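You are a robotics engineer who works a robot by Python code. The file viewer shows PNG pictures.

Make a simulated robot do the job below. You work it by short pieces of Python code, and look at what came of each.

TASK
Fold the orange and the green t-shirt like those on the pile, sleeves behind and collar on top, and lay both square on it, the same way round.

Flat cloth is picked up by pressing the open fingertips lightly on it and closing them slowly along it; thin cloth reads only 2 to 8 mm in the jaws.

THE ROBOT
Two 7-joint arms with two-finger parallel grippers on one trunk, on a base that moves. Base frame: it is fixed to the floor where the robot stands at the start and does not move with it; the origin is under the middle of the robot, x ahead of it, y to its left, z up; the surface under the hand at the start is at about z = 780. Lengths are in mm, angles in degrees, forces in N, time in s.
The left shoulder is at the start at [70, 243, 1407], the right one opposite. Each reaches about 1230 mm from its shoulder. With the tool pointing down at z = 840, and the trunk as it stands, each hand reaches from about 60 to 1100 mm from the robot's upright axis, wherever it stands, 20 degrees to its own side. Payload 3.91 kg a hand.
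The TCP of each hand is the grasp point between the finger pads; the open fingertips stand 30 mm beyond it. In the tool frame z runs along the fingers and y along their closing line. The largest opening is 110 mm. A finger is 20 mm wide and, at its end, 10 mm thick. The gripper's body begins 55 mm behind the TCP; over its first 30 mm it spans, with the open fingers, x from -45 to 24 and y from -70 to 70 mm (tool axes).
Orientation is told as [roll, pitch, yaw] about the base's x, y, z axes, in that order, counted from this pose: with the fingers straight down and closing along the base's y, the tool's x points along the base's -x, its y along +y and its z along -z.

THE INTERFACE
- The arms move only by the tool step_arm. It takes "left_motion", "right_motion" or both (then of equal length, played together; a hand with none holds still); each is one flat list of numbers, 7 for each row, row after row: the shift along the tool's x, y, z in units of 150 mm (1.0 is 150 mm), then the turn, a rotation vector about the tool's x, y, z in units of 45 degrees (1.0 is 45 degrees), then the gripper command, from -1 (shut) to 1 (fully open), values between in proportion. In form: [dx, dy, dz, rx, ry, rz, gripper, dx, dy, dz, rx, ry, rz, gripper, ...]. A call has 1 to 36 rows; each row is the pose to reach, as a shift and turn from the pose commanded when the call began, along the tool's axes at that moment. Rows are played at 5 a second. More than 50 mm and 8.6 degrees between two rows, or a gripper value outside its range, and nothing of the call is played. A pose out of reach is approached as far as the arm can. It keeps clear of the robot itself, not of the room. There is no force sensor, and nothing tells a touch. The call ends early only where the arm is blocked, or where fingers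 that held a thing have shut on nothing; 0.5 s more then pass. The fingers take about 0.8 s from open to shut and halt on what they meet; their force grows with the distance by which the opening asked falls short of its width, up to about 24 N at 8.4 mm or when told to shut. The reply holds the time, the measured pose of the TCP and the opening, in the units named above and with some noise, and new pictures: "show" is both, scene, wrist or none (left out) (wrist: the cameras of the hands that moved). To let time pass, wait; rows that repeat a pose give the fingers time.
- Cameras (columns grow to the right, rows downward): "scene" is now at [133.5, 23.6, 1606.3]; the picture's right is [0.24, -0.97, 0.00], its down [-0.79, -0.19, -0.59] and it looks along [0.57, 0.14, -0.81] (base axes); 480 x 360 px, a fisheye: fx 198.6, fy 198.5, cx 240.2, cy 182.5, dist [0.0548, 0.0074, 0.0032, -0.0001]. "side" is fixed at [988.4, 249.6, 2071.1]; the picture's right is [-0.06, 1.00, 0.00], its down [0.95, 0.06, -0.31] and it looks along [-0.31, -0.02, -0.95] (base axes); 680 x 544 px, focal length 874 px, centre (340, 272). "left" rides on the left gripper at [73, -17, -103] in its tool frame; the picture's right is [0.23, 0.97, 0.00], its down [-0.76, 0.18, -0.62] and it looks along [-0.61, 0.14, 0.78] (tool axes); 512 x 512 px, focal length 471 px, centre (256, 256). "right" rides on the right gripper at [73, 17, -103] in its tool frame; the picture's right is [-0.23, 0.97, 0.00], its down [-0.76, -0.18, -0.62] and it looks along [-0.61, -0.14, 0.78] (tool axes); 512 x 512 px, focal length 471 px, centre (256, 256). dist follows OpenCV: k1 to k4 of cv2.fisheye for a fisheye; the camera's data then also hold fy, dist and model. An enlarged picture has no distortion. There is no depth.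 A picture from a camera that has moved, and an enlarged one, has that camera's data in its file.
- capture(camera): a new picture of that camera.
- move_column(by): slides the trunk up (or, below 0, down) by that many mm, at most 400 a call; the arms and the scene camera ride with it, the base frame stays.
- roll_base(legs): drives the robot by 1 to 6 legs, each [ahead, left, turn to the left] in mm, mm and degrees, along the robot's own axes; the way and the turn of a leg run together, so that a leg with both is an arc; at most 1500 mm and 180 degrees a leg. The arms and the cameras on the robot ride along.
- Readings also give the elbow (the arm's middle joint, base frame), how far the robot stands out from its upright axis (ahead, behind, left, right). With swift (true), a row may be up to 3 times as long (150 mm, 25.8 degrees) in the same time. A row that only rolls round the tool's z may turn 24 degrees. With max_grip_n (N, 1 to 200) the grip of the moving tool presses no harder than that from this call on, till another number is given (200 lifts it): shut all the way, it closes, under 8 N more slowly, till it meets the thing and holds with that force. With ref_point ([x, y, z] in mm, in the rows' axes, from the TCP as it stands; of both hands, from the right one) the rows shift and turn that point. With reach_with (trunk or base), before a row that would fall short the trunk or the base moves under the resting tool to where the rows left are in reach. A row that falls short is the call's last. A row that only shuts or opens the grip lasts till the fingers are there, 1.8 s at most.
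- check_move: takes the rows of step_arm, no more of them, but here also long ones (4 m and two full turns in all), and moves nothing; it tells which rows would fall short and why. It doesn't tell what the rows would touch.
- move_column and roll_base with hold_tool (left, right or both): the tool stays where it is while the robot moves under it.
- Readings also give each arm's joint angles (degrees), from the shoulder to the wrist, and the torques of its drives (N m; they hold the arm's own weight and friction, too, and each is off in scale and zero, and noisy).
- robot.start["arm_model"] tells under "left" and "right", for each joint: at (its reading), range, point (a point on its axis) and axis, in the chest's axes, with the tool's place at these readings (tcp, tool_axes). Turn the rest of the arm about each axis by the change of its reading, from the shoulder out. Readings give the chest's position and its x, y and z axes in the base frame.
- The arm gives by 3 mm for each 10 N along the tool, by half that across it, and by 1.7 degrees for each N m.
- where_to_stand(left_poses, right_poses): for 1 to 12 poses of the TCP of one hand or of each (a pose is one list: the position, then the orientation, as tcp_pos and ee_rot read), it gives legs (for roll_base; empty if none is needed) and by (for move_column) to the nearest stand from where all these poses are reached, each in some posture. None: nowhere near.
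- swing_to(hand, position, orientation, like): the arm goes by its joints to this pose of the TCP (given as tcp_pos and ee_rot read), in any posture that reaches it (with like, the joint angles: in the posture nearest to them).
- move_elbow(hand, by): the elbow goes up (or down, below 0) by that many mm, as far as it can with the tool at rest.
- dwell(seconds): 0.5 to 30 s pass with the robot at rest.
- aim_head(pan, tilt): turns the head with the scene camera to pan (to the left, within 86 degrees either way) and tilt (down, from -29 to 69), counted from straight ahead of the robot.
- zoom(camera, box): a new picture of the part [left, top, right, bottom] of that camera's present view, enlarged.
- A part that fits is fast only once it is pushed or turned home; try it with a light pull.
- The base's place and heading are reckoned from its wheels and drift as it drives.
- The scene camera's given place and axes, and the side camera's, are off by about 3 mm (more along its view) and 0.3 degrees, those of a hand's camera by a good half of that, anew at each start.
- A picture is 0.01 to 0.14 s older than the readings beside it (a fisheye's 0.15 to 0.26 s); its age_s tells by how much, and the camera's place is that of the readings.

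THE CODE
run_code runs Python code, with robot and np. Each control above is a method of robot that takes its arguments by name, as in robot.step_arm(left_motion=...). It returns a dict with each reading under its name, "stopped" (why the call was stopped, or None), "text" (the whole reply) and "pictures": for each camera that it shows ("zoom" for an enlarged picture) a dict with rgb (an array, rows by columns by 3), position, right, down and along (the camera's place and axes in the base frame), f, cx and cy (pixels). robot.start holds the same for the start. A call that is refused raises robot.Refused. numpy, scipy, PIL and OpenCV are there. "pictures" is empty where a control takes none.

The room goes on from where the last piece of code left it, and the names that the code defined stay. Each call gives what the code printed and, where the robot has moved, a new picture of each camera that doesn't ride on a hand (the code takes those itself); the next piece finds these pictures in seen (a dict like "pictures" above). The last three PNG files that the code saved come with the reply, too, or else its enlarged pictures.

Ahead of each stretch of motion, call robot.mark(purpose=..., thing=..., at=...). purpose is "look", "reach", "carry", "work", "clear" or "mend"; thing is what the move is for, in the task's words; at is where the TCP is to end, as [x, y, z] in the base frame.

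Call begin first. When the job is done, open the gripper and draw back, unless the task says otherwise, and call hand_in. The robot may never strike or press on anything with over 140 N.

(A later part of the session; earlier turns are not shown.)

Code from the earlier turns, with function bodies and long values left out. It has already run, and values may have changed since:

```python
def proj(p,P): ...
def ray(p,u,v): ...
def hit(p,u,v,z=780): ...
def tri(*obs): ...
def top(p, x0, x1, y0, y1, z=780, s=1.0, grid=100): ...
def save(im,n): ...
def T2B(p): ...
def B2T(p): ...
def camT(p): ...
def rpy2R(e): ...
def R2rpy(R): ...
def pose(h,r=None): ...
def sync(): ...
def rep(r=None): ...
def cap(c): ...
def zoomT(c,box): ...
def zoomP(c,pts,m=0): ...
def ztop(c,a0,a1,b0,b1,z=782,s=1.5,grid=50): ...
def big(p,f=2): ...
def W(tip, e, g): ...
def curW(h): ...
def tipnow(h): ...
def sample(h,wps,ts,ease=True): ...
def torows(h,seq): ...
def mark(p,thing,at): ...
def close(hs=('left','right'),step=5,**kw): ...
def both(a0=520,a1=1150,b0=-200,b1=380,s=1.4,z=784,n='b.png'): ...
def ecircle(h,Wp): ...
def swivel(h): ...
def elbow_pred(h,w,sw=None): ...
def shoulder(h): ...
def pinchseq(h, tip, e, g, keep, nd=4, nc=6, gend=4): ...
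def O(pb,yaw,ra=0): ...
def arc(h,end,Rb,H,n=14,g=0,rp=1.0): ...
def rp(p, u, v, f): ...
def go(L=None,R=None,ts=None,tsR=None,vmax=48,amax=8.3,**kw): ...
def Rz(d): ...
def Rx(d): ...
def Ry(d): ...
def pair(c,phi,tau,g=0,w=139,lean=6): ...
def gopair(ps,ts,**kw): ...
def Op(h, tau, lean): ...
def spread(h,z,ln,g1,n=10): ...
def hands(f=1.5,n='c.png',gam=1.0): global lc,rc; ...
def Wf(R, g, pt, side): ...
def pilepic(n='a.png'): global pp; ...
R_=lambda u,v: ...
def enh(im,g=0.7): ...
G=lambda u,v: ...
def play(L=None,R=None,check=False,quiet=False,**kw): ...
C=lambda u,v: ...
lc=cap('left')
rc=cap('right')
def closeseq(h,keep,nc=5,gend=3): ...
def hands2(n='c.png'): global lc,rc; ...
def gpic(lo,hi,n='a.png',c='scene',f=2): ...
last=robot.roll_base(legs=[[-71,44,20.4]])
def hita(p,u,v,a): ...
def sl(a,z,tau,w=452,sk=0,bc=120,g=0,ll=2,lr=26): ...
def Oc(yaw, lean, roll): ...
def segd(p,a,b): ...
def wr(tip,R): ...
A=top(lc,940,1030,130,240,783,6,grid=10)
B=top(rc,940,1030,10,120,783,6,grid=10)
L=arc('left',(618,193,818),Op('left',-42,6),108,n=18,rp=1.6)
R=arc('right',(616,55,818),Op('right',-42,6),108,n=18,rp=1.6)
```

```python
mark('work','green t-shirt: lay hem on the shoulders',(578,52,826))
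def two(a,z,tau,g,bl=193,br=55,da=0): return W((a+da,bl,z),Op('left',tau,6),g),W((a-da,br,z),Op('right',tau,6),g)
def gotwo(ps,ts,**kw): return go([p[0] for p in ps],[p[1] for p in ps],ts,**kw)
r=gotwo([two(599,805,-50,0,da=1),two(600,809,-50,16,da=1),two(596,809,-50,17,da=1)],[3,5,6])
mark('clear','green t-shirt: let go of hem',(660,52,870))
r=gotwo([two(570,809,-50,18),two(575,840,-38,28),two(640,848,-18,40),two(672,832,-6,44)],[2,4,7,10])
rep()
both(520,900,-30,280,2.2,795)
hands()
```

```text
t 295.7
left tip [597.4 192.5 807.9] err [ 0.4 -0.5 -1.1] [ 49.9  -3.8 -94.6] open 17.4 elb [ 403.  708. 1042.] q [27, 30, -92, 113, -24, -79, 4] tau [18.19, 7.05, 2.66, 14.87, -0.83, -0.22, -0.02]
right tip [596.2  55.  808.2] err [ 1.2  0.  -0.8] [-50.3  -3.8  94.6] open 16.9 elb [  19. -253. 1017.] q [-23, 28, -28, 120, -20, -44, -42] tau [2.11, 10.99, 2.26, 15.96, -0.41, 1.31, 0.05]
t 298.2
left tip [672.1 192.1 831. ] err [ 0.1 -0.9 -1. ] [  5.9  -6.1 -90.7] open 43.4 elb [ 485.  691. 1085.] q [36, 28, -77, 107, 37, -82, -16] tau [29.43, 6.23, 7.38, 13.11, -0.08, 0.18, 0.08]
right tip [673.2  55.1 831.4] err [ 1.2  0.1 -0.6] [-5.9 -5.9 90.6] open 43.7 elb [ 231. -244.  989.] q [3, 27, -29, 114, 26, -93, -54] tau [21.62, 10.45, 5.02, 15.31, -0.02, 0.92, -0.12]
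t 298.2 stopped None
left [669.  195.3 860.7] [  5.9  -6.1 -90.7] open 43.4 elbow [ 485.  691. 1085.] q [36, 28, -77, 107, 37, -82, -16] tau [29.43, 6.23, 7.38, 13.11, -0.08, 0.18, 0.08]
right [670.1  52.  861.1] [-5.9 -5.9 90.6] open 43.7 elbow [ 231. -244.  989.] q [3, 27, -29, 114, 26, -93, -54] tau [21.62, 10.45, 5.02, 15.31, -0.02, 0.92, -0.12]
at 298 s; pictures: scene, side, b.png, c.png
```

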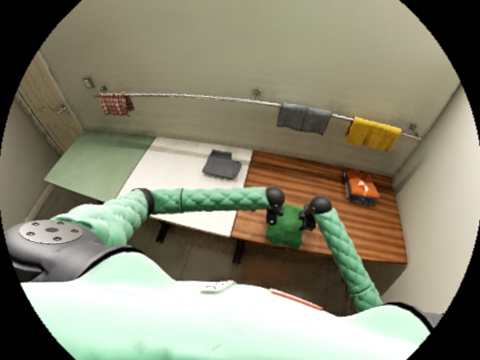

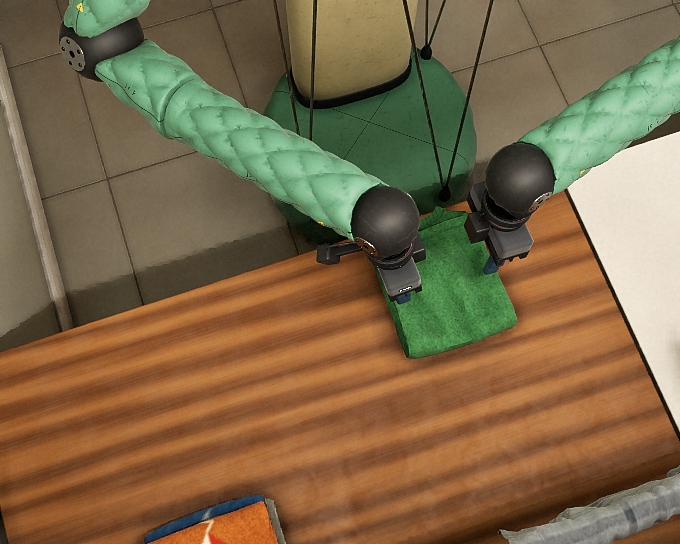

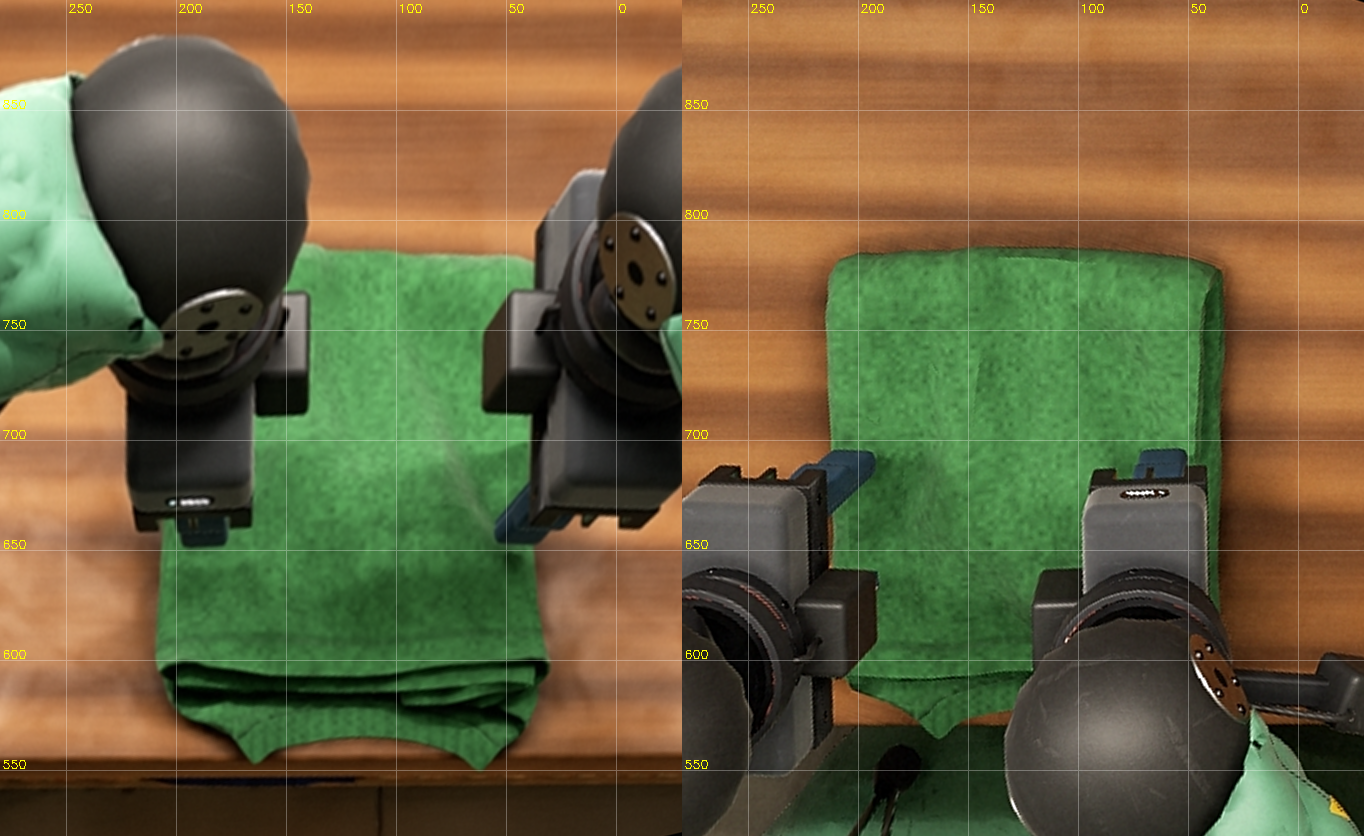

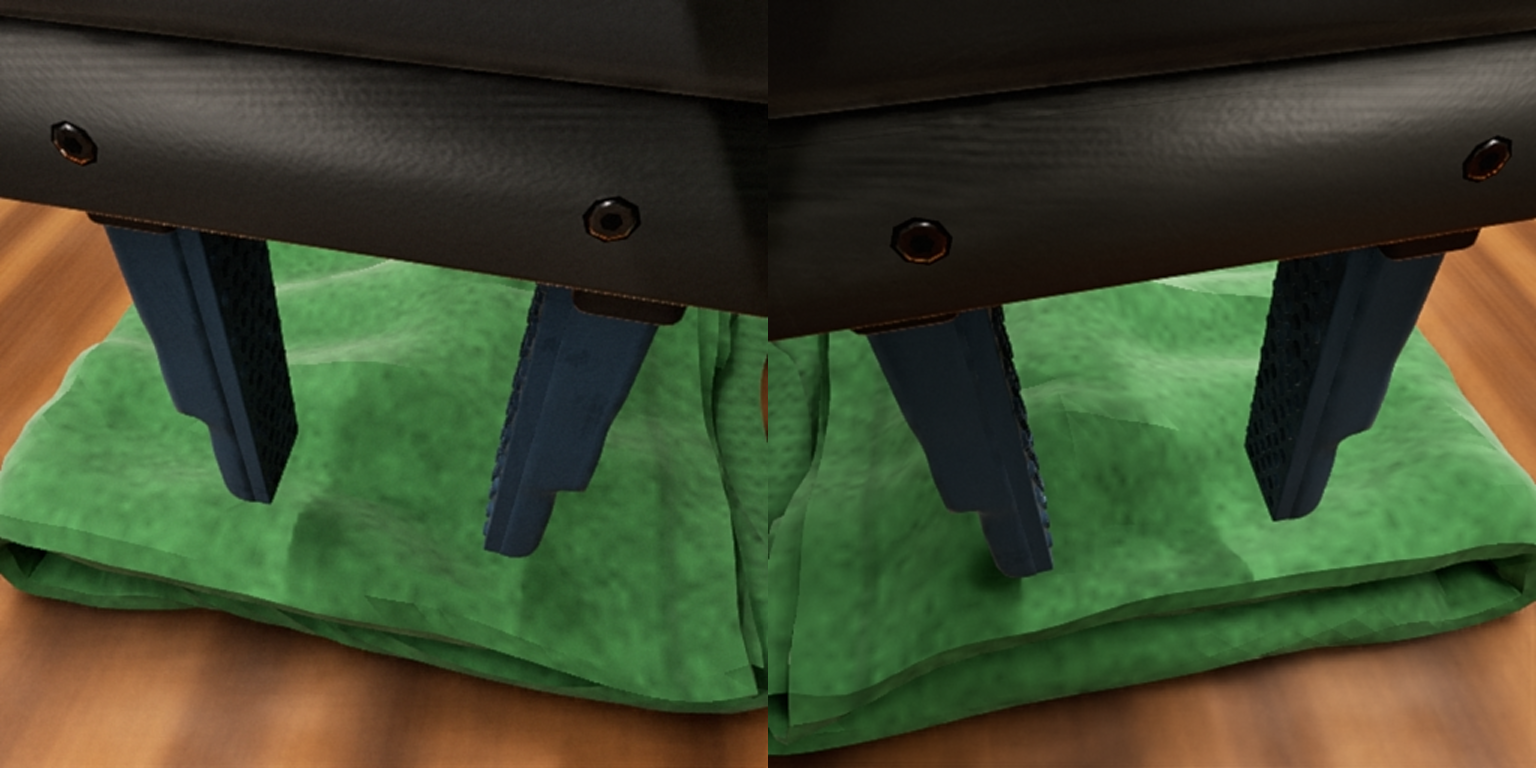

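```python
mark('work','green t-shirt: slide collar end over the table edge',(626,55,817))
ps=[two(678,800,0,44,191,58),two(678,787.5,0,44,191,58),two(677,787,0,44,191,58),two(626,787,0,44,191,58)]
r=gotwo(ps,[2,4,5,11])
rep()
both(470,850,-30,280,2.2,790)
hands()
```

```text
t 300.8
left tip [627.9 190.7 789. ] err [ 1.9 -0.3  2. ] [  0.2  -6.  -90.1] open 43.2 elb [ 463.  686. 1066.] q [33, 27, -78, 105, 40, -81, -16] tau [23.07, 7.8, 3.26, 10.28, 0.47, -0.31, 0.17]
right tip [628.4  57.7 788.7] err [ 2.4 -0.3  1.7] [-0.1 -6.  90. ] open 43.7 elb [ 206. -243.  987.] q [0, 27, -30, 112, 28, -93, -54] tau [13.77, 12.99, 1.91, 12.69, 0.19, -0.03, -0.17]
t 300.8 stopped None
left [627.8 193.8 818.8] [  0.2  -6.  -90.1] open 43.2 elbow [ 463.  686. 1066.] q [33, 27, -78, 105, 40, -81, -16] tau [23.07, 7.8, 3.26, 10.28, 0.47, -0.31, 0.17]
right [628.3  54.5 818.5] [-0.1 -6.  90. ] open 43.7 elbow [ 206. -243.  987.] q [0, 27, -30, 112, 28, -93, -54] tau [13.77, 12.99, 1.91, 12.69, 0.19, -0.03, -0.17]
at 301 s; pictures: scene, side, b.png, c.png
```

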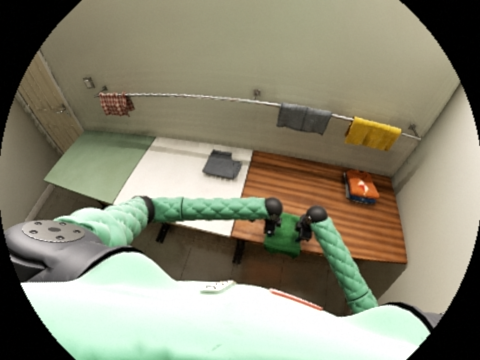

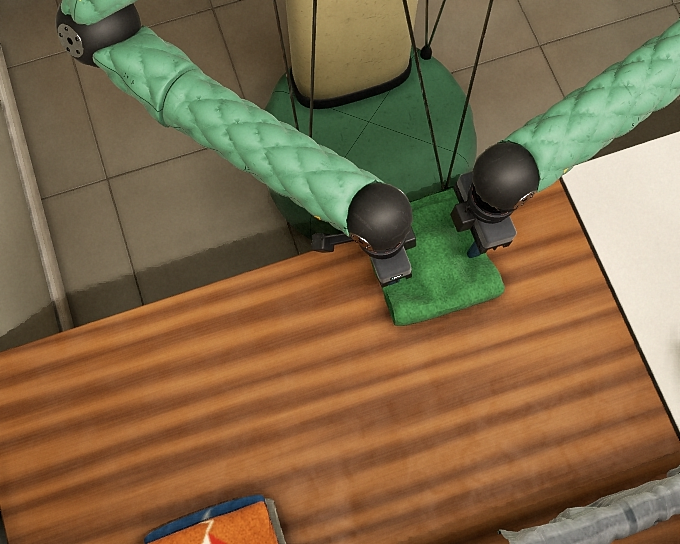

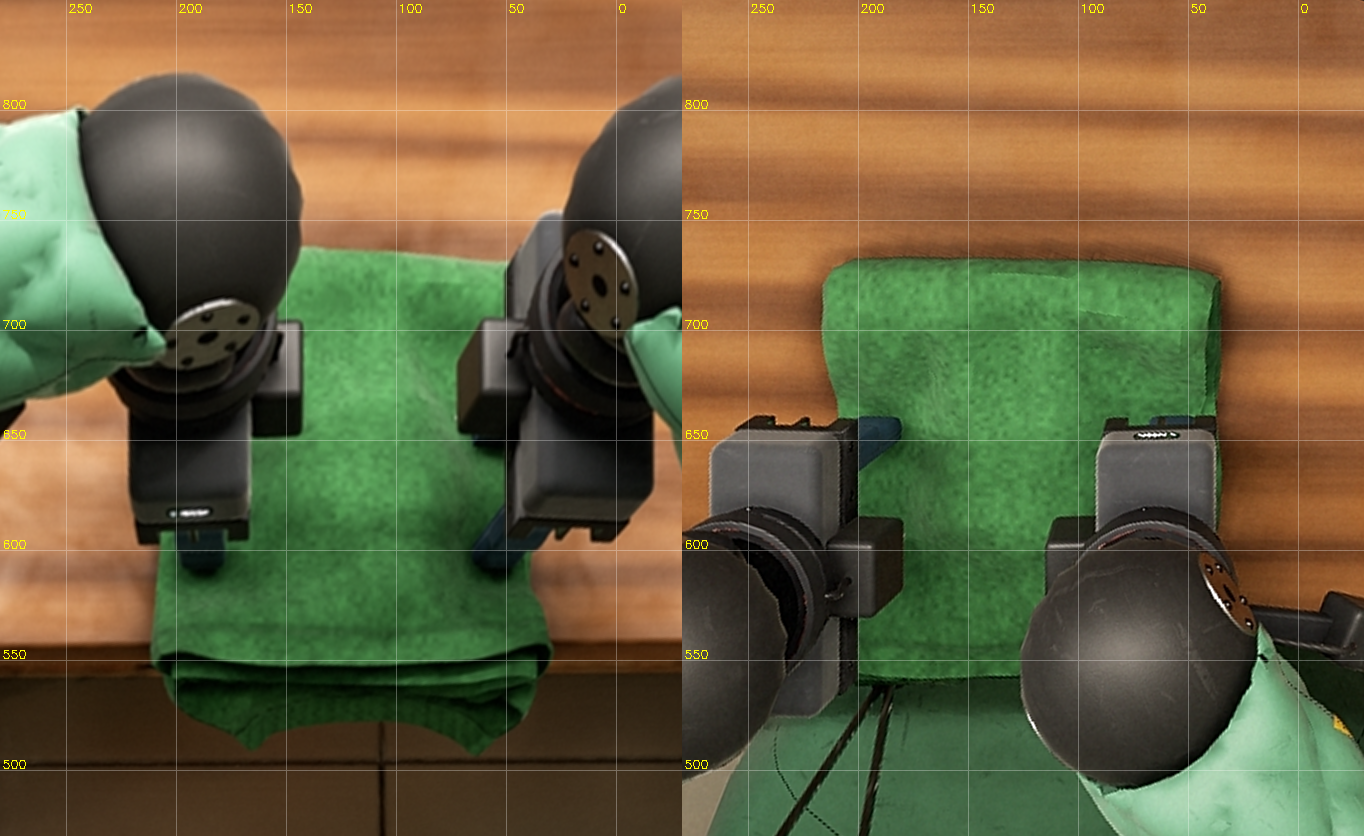

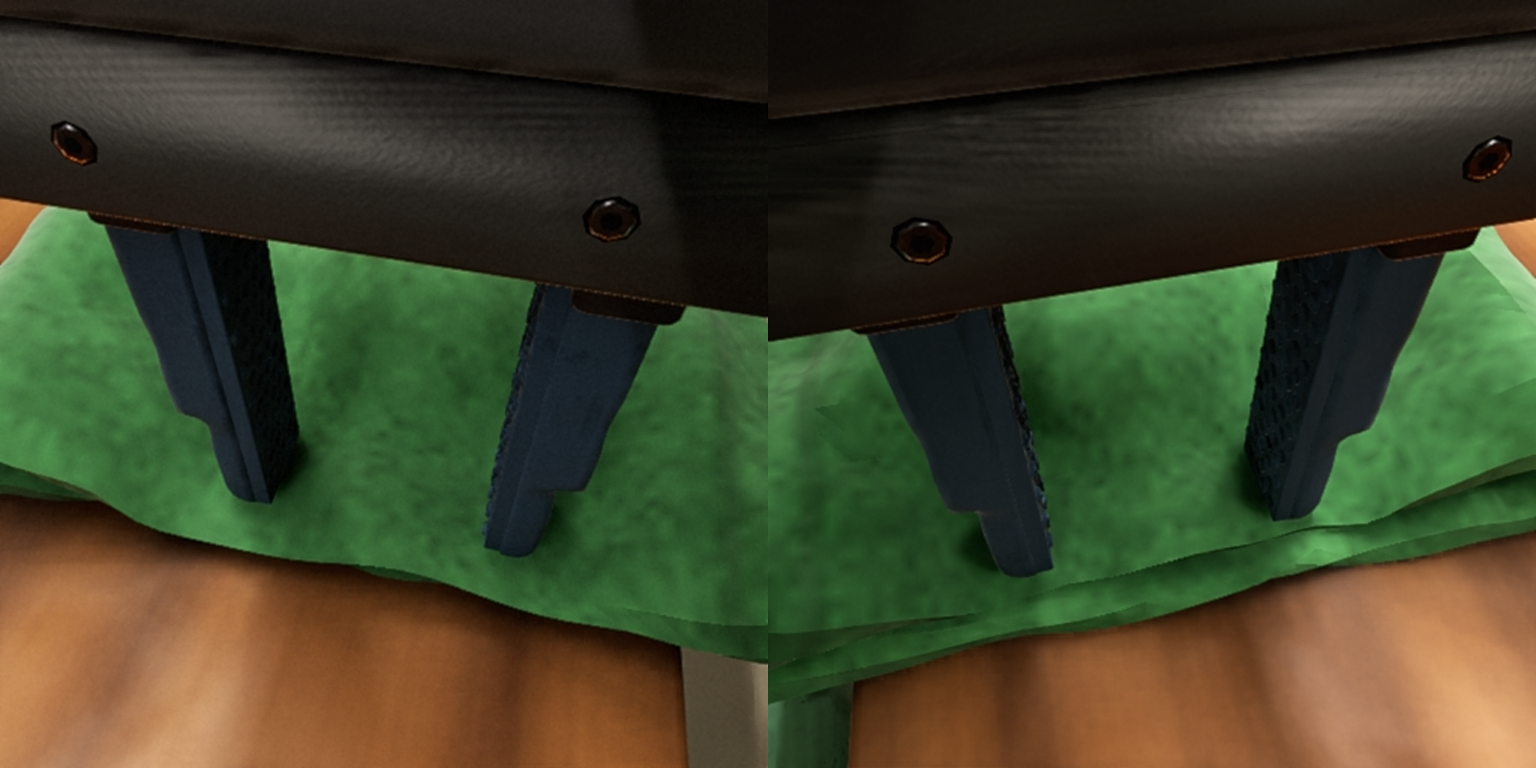

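```python
ps=[two(624,825,-6,48,191,57),two(560,855,-42,60,192,56),two(497,825,-72,68,193,55),two(492,787,-86,70,193,55),two(556,785,-86,70,193,55)]
gotwo(ps,[2,7,11,14,18],check=True)
for p in ps: print(elbow_pred('left',p[0]),elbow_pred('right',p[1]))
print(last['text'][-900:])
```

```text
left rows 18 max step 24.8 mm 8.2 deg
right rows 18 max step 24.8 mm 8.2 deg
every row is in reach
(array([ 464.,  694., 1076.]), 656) (array([ 195., -253.,  988.]), 610)
(array([ 453.,  710., 1078.]), 573) (array([  45., -304., 1035.]), 520)
(array([ 476.,  648., 1062.]), 645) (array([  21., -349., 1075.]), 597)
(array([ 460.,  616., 1038.]), 726) (array([  44., -333., 1055.]), 684)
(array([ 430.,  649., 1033.]), 738) (array([  31., -290., 1030.]), 698)
2, 818.8]
left_ee_rot: [0.2, -6.0, -67.5]
left_opening: 43.2
left_joint angles: [33.4, 27.4, -77.6, 105.4, 39.5, -81.1, -16.1]
left_joint torques: [23.07, 7.8, 3.26, 10.28, 0.47, -0.31, 0.17]
left_elbow: [164.0, 811.0, 1066.0]
right_tcp_pos: [559.1, 291.8, 818.5]
right_ee_rot: [-0.1, -6.0, 112.6]
right_opening: 43.7
right_joint angles: [-0.2, 27.0, -30.0, 111.8, 27.9, -92.9, -54.2]
right_joint torques: [13.77, 12.99, 1.91, 12.69, 0.19, -0.03, -0.17]
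right_elbow: [284.0, -145.0, 987.0]
left joints allow a turn about the tool's z of: [200.0, -220.0]
right joints allow a turn about the tool's z of: [120.0, -150.0]
trunk travel left (down, up): [-922.0, 18.0]
robot x, y, heading: [15.1, 257.8, 22.2]
stands out: [580.0, 270.0, 540.0, 560.0]
chest position: [21.0, 256.7, 1476.2]
chest axes: [[0.9262, 0.377, -0.0056], [-0.377, 0.9262, 0.0005], [0.0054, 0.0016, 1.0]]
head pan, tilt: [13.8, 53.6]
at 301 s; pictures: scene, side
```

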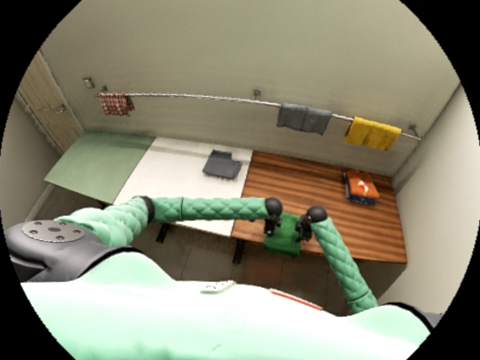

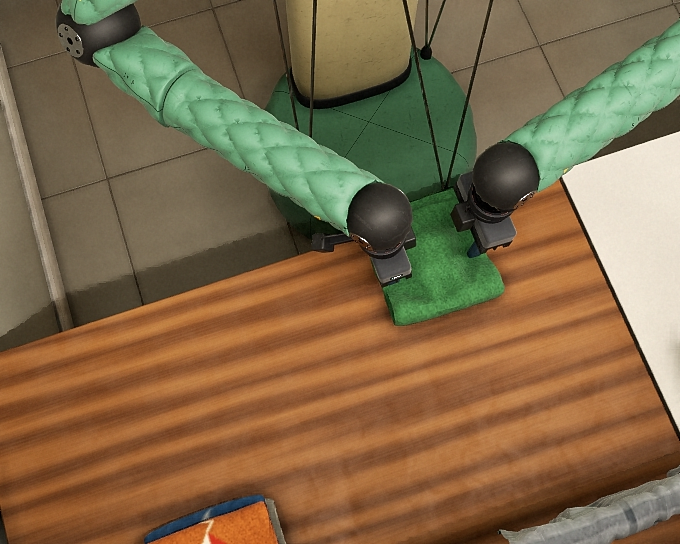

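```python
mark('reach','green t-shirt: collar-end corners',(466,52,789))
ps=[two(624,825,-6,48,191,57),two(560,855,-42,60,192,56),two(499,825,-70,68,193,55),two(496,787,-84,70,193,55)]
r=gotwo(ps,[2,7,11,14])
rep()
both(470,850,-30,280,2.2,790)
hands()
```

```text
t 306.1
left tip [496.2 192.9 785.7] err [ 0.2 -0.1 -1.3] [ 83.8  -0.5 -96. ] open 68.4 elb [ 349.  672. 1002.] q [20, 26, -105, 101, -69, -92, 19] tau [11.67, 5.1, 0.06, 14.07, -0.95, -0.42, 0.13]
right tip [496.8  55.  786. ] err [ 0.8  0.  -1. ] [-83.8  -0.7  96. ] open 70.7 elb [-159.   32. 1054.] q [-43, -4, -1, 108, -24, 20, -72] tau [-14.8, -5.48, -3.55, 14.54, 0.03, 2.0, -0.02]
t 306.1 stopped None
left [466.6 196.1 788.9] [ 83.8  -0.5 -96. ] open 68.4 elbow [ 349.  672. 1002.] q [20, 26, -105, 101, -69, -92, 19] tau [11.67, 5.1, 0.06, 14.07, -0.95, -0.42, 0.13]
right [467.1  51.9 789.2] [-83.8  -0.7  96. ] open 70.7 elbow [-159.   32. 1054.] q [-43, -4, -1, 108, -24, 20, -72] tau [-14.8, -5.48, -3.55, 14.54, 0.03, 2.0, -0.02]
at 306 s; pictures: scene, side, b.png, c.png
```

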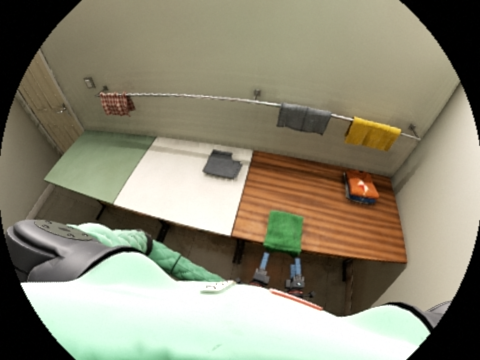

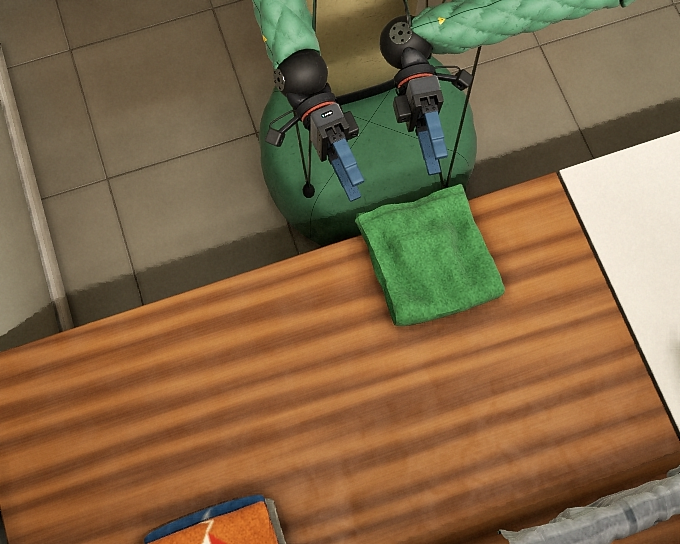

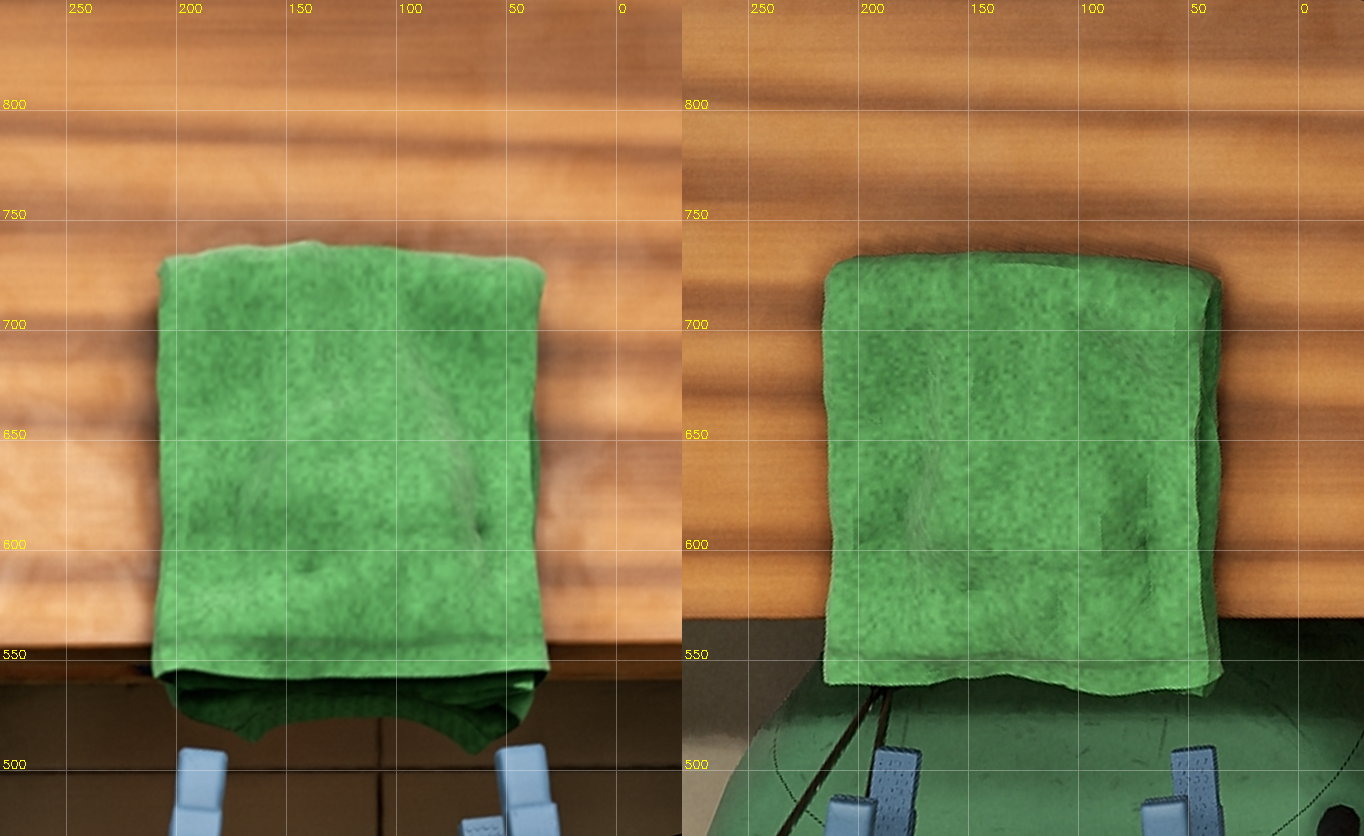

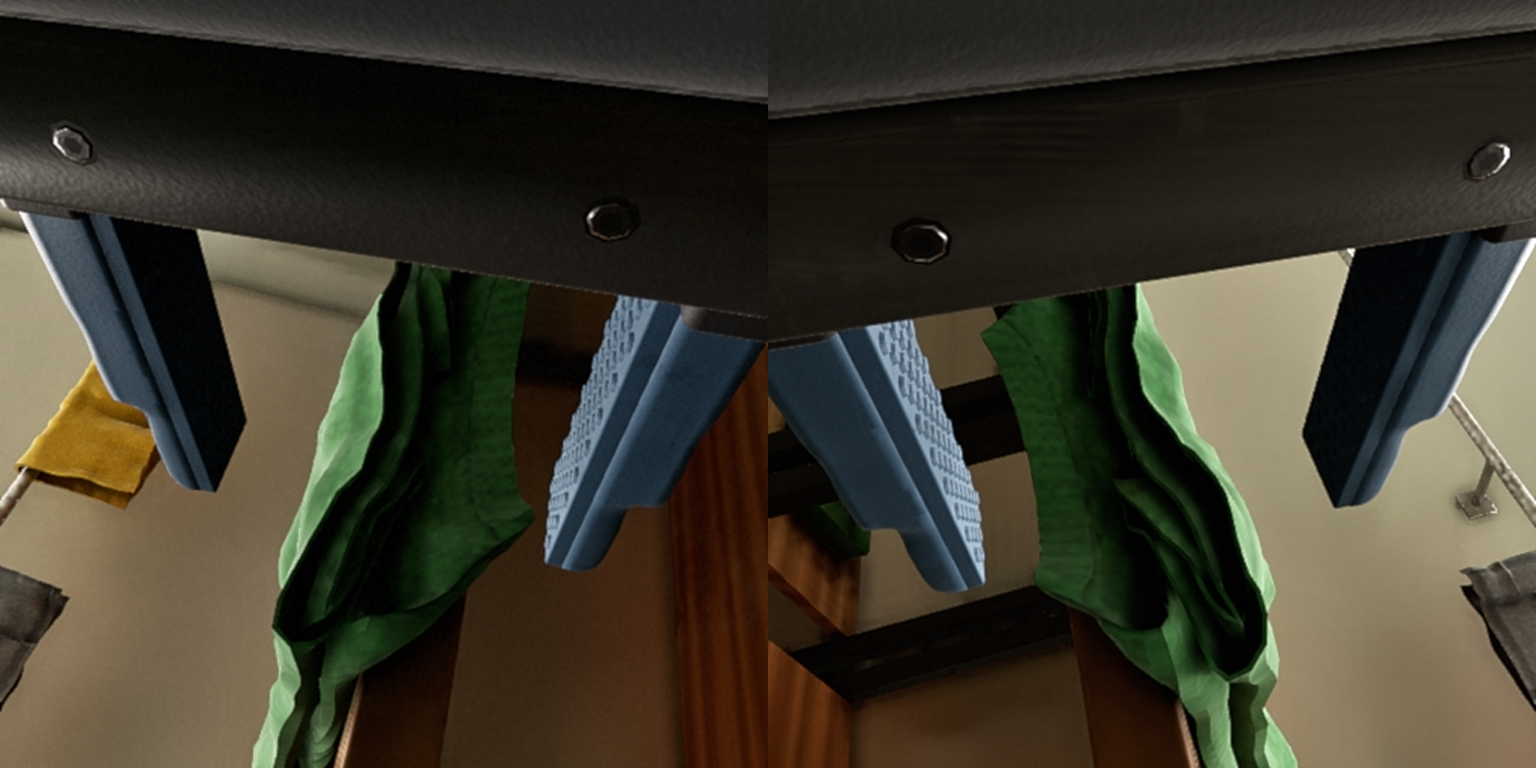

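```python
def hitb(p,u,v,b):
    d=ray(p,u,v); return p['position']+d*(b-p['position'][1])/d[1]
print('L tip',hitb(lc,533/1.5,515/1.5,167), hitb(rc,212/1.5,335/1.5,167))
print('R tip',hitb(rc,268/1.5,580/1.5,63))
print('L hem corner',hitb(lc,275/1.5,625/1.5,213),'R hem corner',hitb(rc,(1250-768)/1.5,672/1.5,36))
print('table edge',hit(lc,345/1.5,740/1.5,780),hit(lc,358/1.5,685/1.5,780),hit(rc,(1188-768)/1.5,740/1.5,780))
print('table lower edge',hita(lc,450/1.5,700/1.5,565))
```

```text
L tip [461.68689299 167.         827.30452849] [643.61532296 167.         877.01704921]
R tip [433.13028365  63.         814.29042665]
L hem corner [402.89755569 213.         781.85264561] R hem corner [399.64610545  36.         783.99699337]
table edge [364.21338029 295.40286875 780.        ] [363.25461136 294.69068835 780.        ] [366.1134217  -43.61069601 780.        ]
table lower edge [ 565.         -157.17821097  899.38194388]
at 306 s; pictures: none, as the robot has not moved
```

```python
def px(x,y):
    p=lc if x<768 else rc
    return p,512-(x%768)/1.5,512-y/1.5
print('L tip',tri(px(533,515),px(980,335)))
print('R tip',hitb(*px(1036,580),63))
print('L hem corner',hitb(*px(275,625),213),'R hem corner',hitb(*px(1250,672),36))
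print('table edge',hit(*px(345,740),780),hit(*px(358,685),780),hit(*px(1188,740),780))
print('table top edge by a',hita(*px(345,740),565),hita(*px(1188,740),565),'lower',hita(*px(450,700),565))
print('hem top L',hitb(*px(378,400),125))
```

```text
L tip (array([529.09210017, 162.16155341, 744.8155436 ]), [0.5780154707633788, 0.5780154707630685])
R tip [527.83165736  63.         752.72448644]
L hem corner [525.02361451 213.         801.70944442] R hem corner [552.82060372  36.         798.57240079]
table edge [545.70265068 225.8042409  780.        ] [562.46493392 206.64082145 780.        ] [498.71681798   8.37004378 780.        ]
table top edge by a [565.         219.9718497  779.76911088] [565.          28.46222325 779.06647982] lower [565.         202.77436001 754.81944532]
hem top L [541.02913364 125.         796.50101209]
at 306 s; pictures: none, as the robot has not moved
```

```python
mark('reach','green t-shirt: grip collar-end corners',(528,52,789))
ps=[two(512,778,-84,84),two(556,778,-84,84),two(558,783,-84,42),two(558,786,-84,10),two(558,786,-84,0),two(558,786,-84,0)]
r=gotwo(ps,[2,5,8,11,12,13])
rep()
hands(gam=0.7)
both(470,850,-30,280,2.2,790)
```

```text
t 309.3
left tip [558.8 193.  784.8] err [ 0.8  0.  -1.2] [ 83.8  -0.7 -95.9] open 7.0 elb [ 376.  672. 1012.] q [24, 26, -103, 99, -66, -88, 20] tau [15.07, 5.85, 0.9, 13.29, -0.68, -0.23, 0.08]
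right tip [558.6  55.2 785.1] err [ 0.6  0.2 -0.9] [-84.   -0.4  95.9] open 7.8 elb [-114.   25. 1021.] q [-37, -4, -2, 106, -24, 16, -71] tau [-10.05, -7.08, -0.41, 14.01, -0.24, 1.64, 0.05]
t 309.3 stopped None
left [529.1 196.1 788. ] [ 83.8  -0.7 -95.9] open 7.0 elbow [ 376.  672. 1012.] q [24, 26, -103, 99, -66, -88, 20] tau [15.07, 5.85, 0.9, 13.29, -0.68, -0.23, 0.08]
right [529.   52.1 788.2] [-84.   -0.4  95.9] open 7.8 elbow [-114.   25. 1021.] q [-37, -4, -2, 106, -24, 16, -71] tau [-10.05, -7.08, -0.41, 14.01, -0.24, 1.64, 0.05]
at 312 s; pictures: scene, side, c.png, b.png
```

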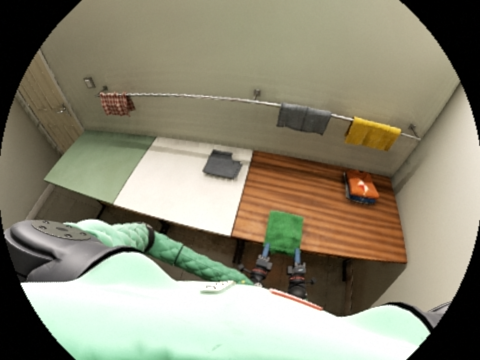

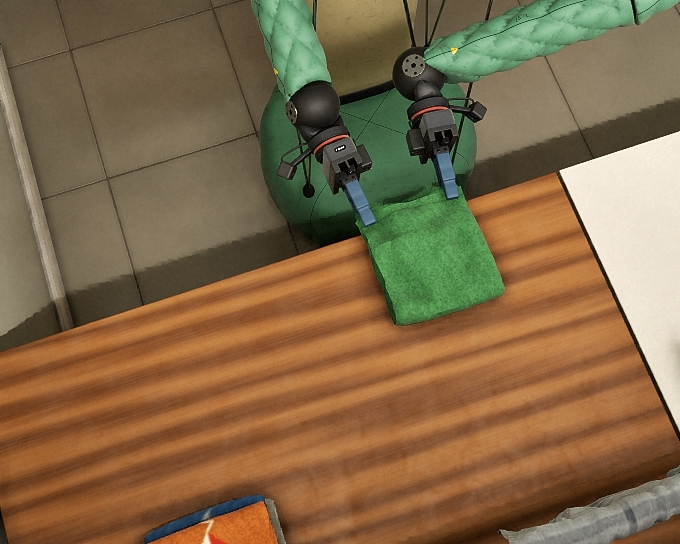

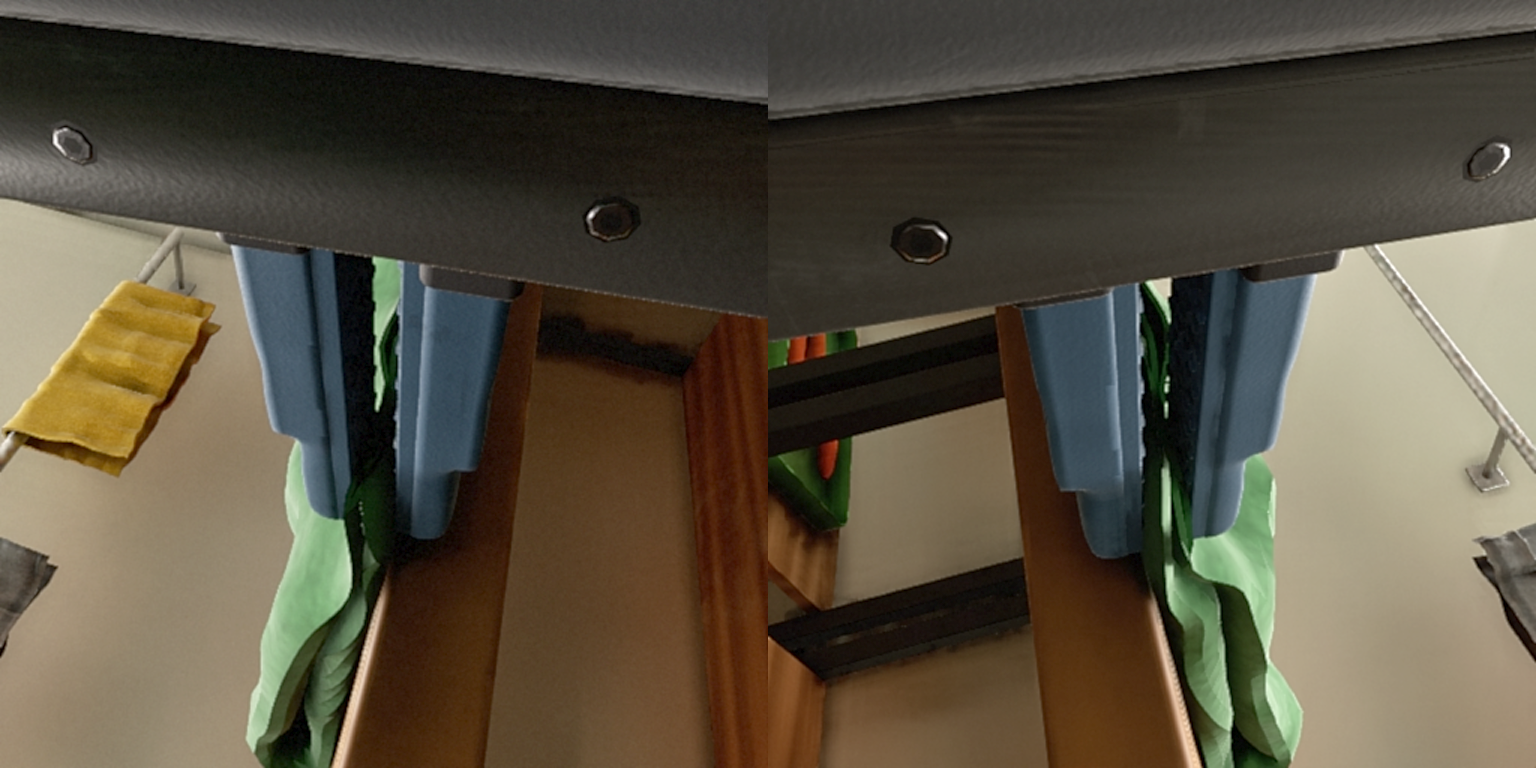

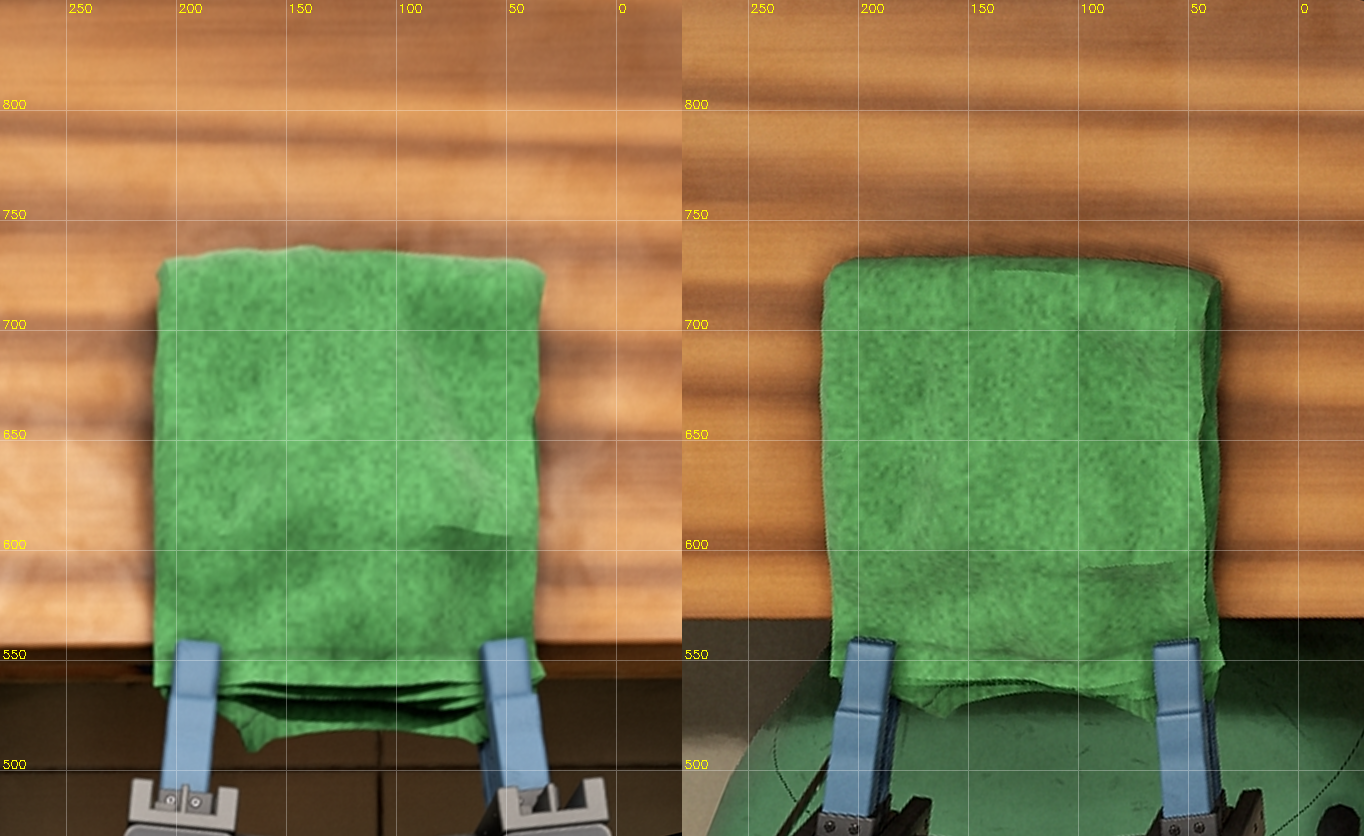

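```python
mark('carry','green t-shirt: lift folded shirt',(735,52,1047))
ps=[two(562,825,-78,0),two(600,895,-62,0),two(675,965,-42,0),two(748,1020,-25,0)]
gotwo(ps,[3,7,11,15],check=True)
r=gotwo(ps,[3,7,11,15])
rep(); print(swivel('left'),swivel('right'))
hands(gam=0.8)
pilepic()
```

```text
left rows 15 max step 32.8 mm 5.6 deg
right rows 15 max step 32.8 mm 5.6 deg
every row is in reach
t 315.6
left tip [ 748.6  192.1 1018.8] err [ 0.6 -0.9 -1.2] [ 25.2  -5.6 -92.3] open 7.0 elb [ 537.  696. 1134.] q [44, 28, -72, 120, 28, -92, -14] tau [32.43, 6.17, 8.77, 10.65, -0.56, 0.08, 0.29]
right tip [ 748.5   54.4 1019.8] err [ 0.5 -0.6 -0.2] [-25.1  -5.6  92.6] open 7.8 elb [ 254. -118.  951.] q [4, 12, -13, 126, 12, -101, -71] tau [24.76, 1.63, 1.35, 15.09, -0.56, 1.18, 0.11]
t 315.6 stopped None
left [ 736.   195.3 1045.8] [ 25.2  -5.6 -92.3] open 7.0 elbow [ 537.  696. 1134.] q [44, 28, -72, 120, 28, -92, -14] tau [32.43, 6.17, 8.77, 10.65, -0.56, 0.08, 0.29]
right [ 735.9   51.1 1046.8] [-25.1  -5.6  92.6] open 7.8 elbow [ 254. -118.  951.] q [4, 12, -13, 126, 12, -101, -71] tau [24.76, 1.63, 1.35, 15.09, -0.56, 1.18, 0.11]
59.37530169142401 13.868483392923507
at 317 s; pictures: scene, side, c.png, a.png
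```

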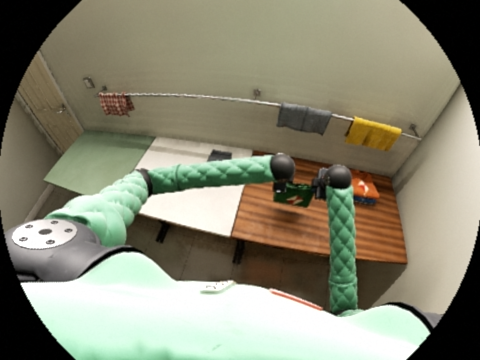

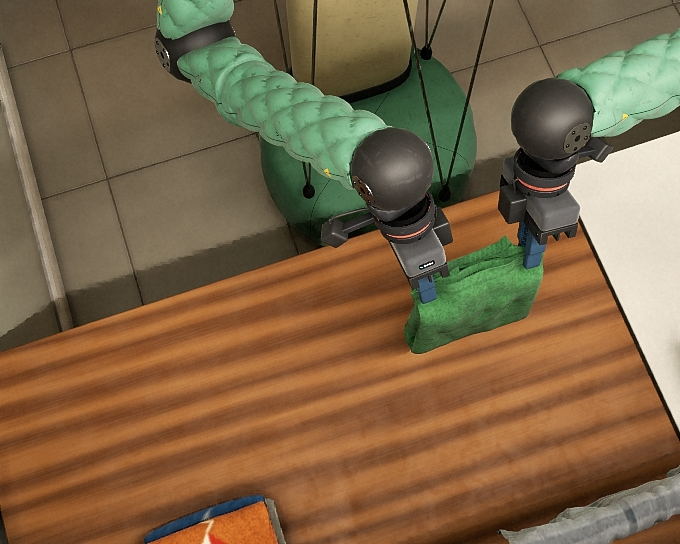

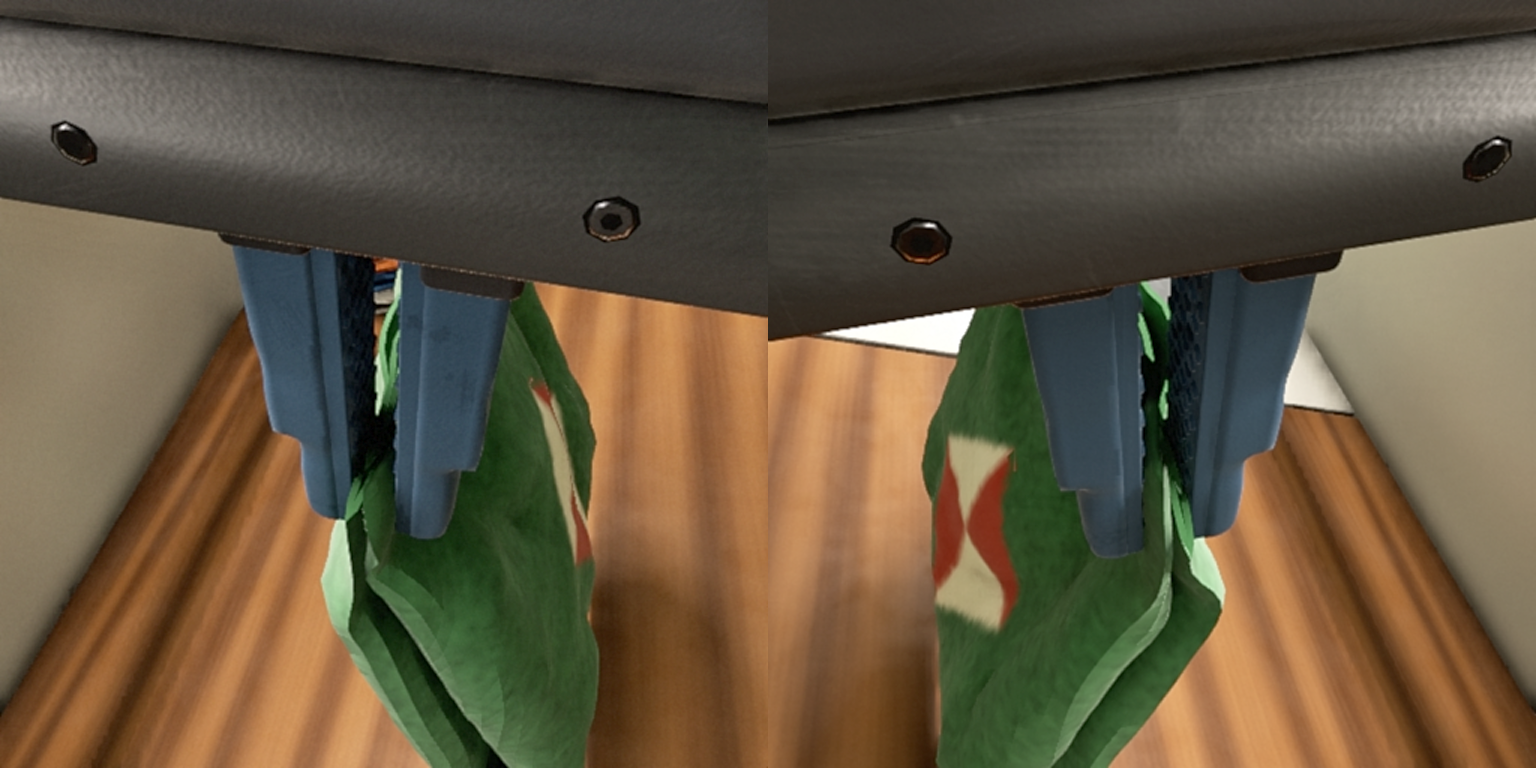

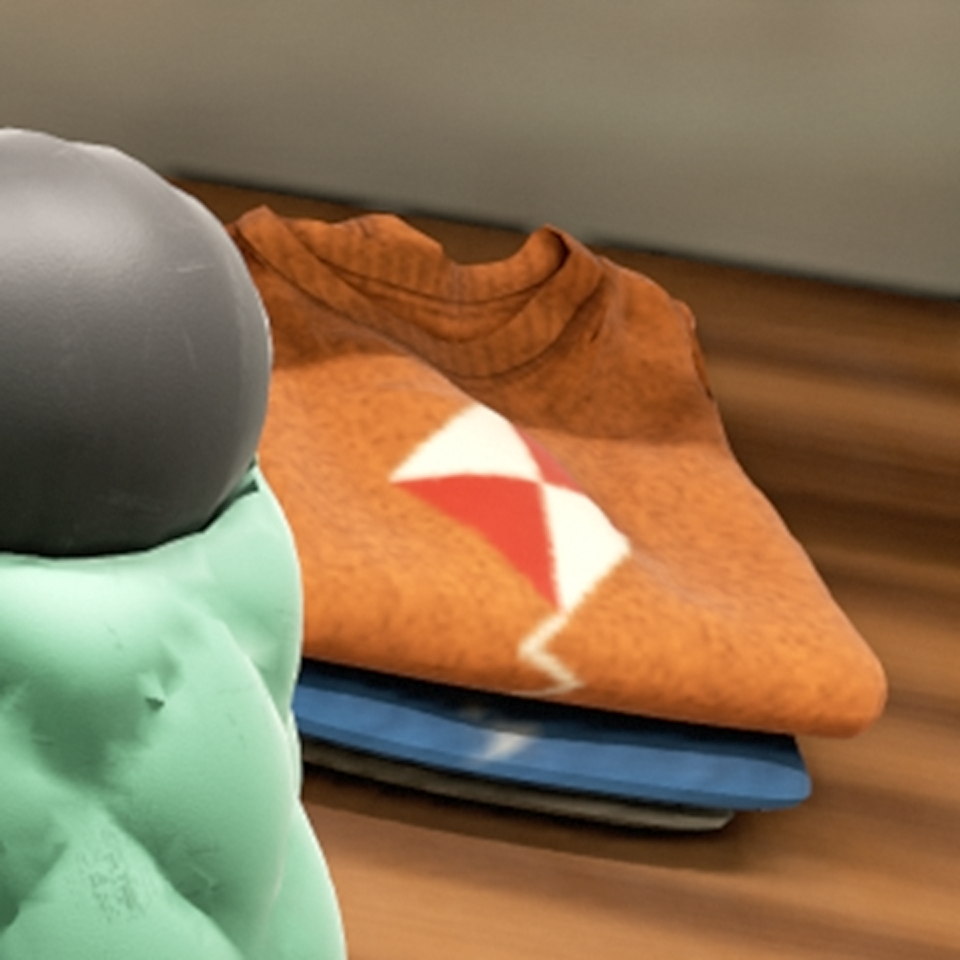

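```python
mark('carry','green t-shirt: to the pile',(722,-140,1047))
last=robot.roll_base(legs=[[68,-47,-19.6]])
sync(); rep(); print(last['text'][-330:]); print(shoulder('left'),shoulder('right'),swivel('left'),swivel('right'))
print(curW('left')[0],curW('right')[0])
pilepic()
```

```text
t 318.5 stopped None
left [ 749.   -71.1 1045.7] [  25.    -5.4 -112. ] open 7.0 elbow [ 729.  468. 1135.] q [45, 28, -72, 119, 29, -92, -14] tau [34.31, 6.62, 9.74, 9.66, -0.58, 0.06, 0.06]
right [ 700.3 -207.  1045.7] [-25.1  -5.6  73.1] open 7.8 elbow [ 189. -204.  951.] q [4, 12, -13, 126, 12, -101, -71] tau [23.37, 1.99, 1.93, 14.41, -0.32, 1.34, 0.25]
.34, 0.25]
right_elbow: [253.0, -116.0, 951.0]
trunk travel left (down, up): [-922.0, 18.0]
robot x, y, heading: [91.8, 223.0, 2.7]
stands out: [660.0, 270.0, 550.0, 420.0]
chest position: [101.3, 223.5, 1476.3]
chest axes: [[0.9989, 0.0453, -0.0076], [-0.0453, 0.999, 0.0006], [0.0076, -0.0003, 1.0]]
head pan, tilt: [13.8, 53.6]
[ 316.37418879  369.9831227  1476.99088   ] [ 150.49493956  -85.67526647 1476.69994   ] 59.49463924589324 13.819189468308656
[ 759.7907514   -78.21605115 1018.63143317] [ 713.26503031 -208.189356   1018.66259356]
at 319 s; pictures: scene, side, a.png
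```

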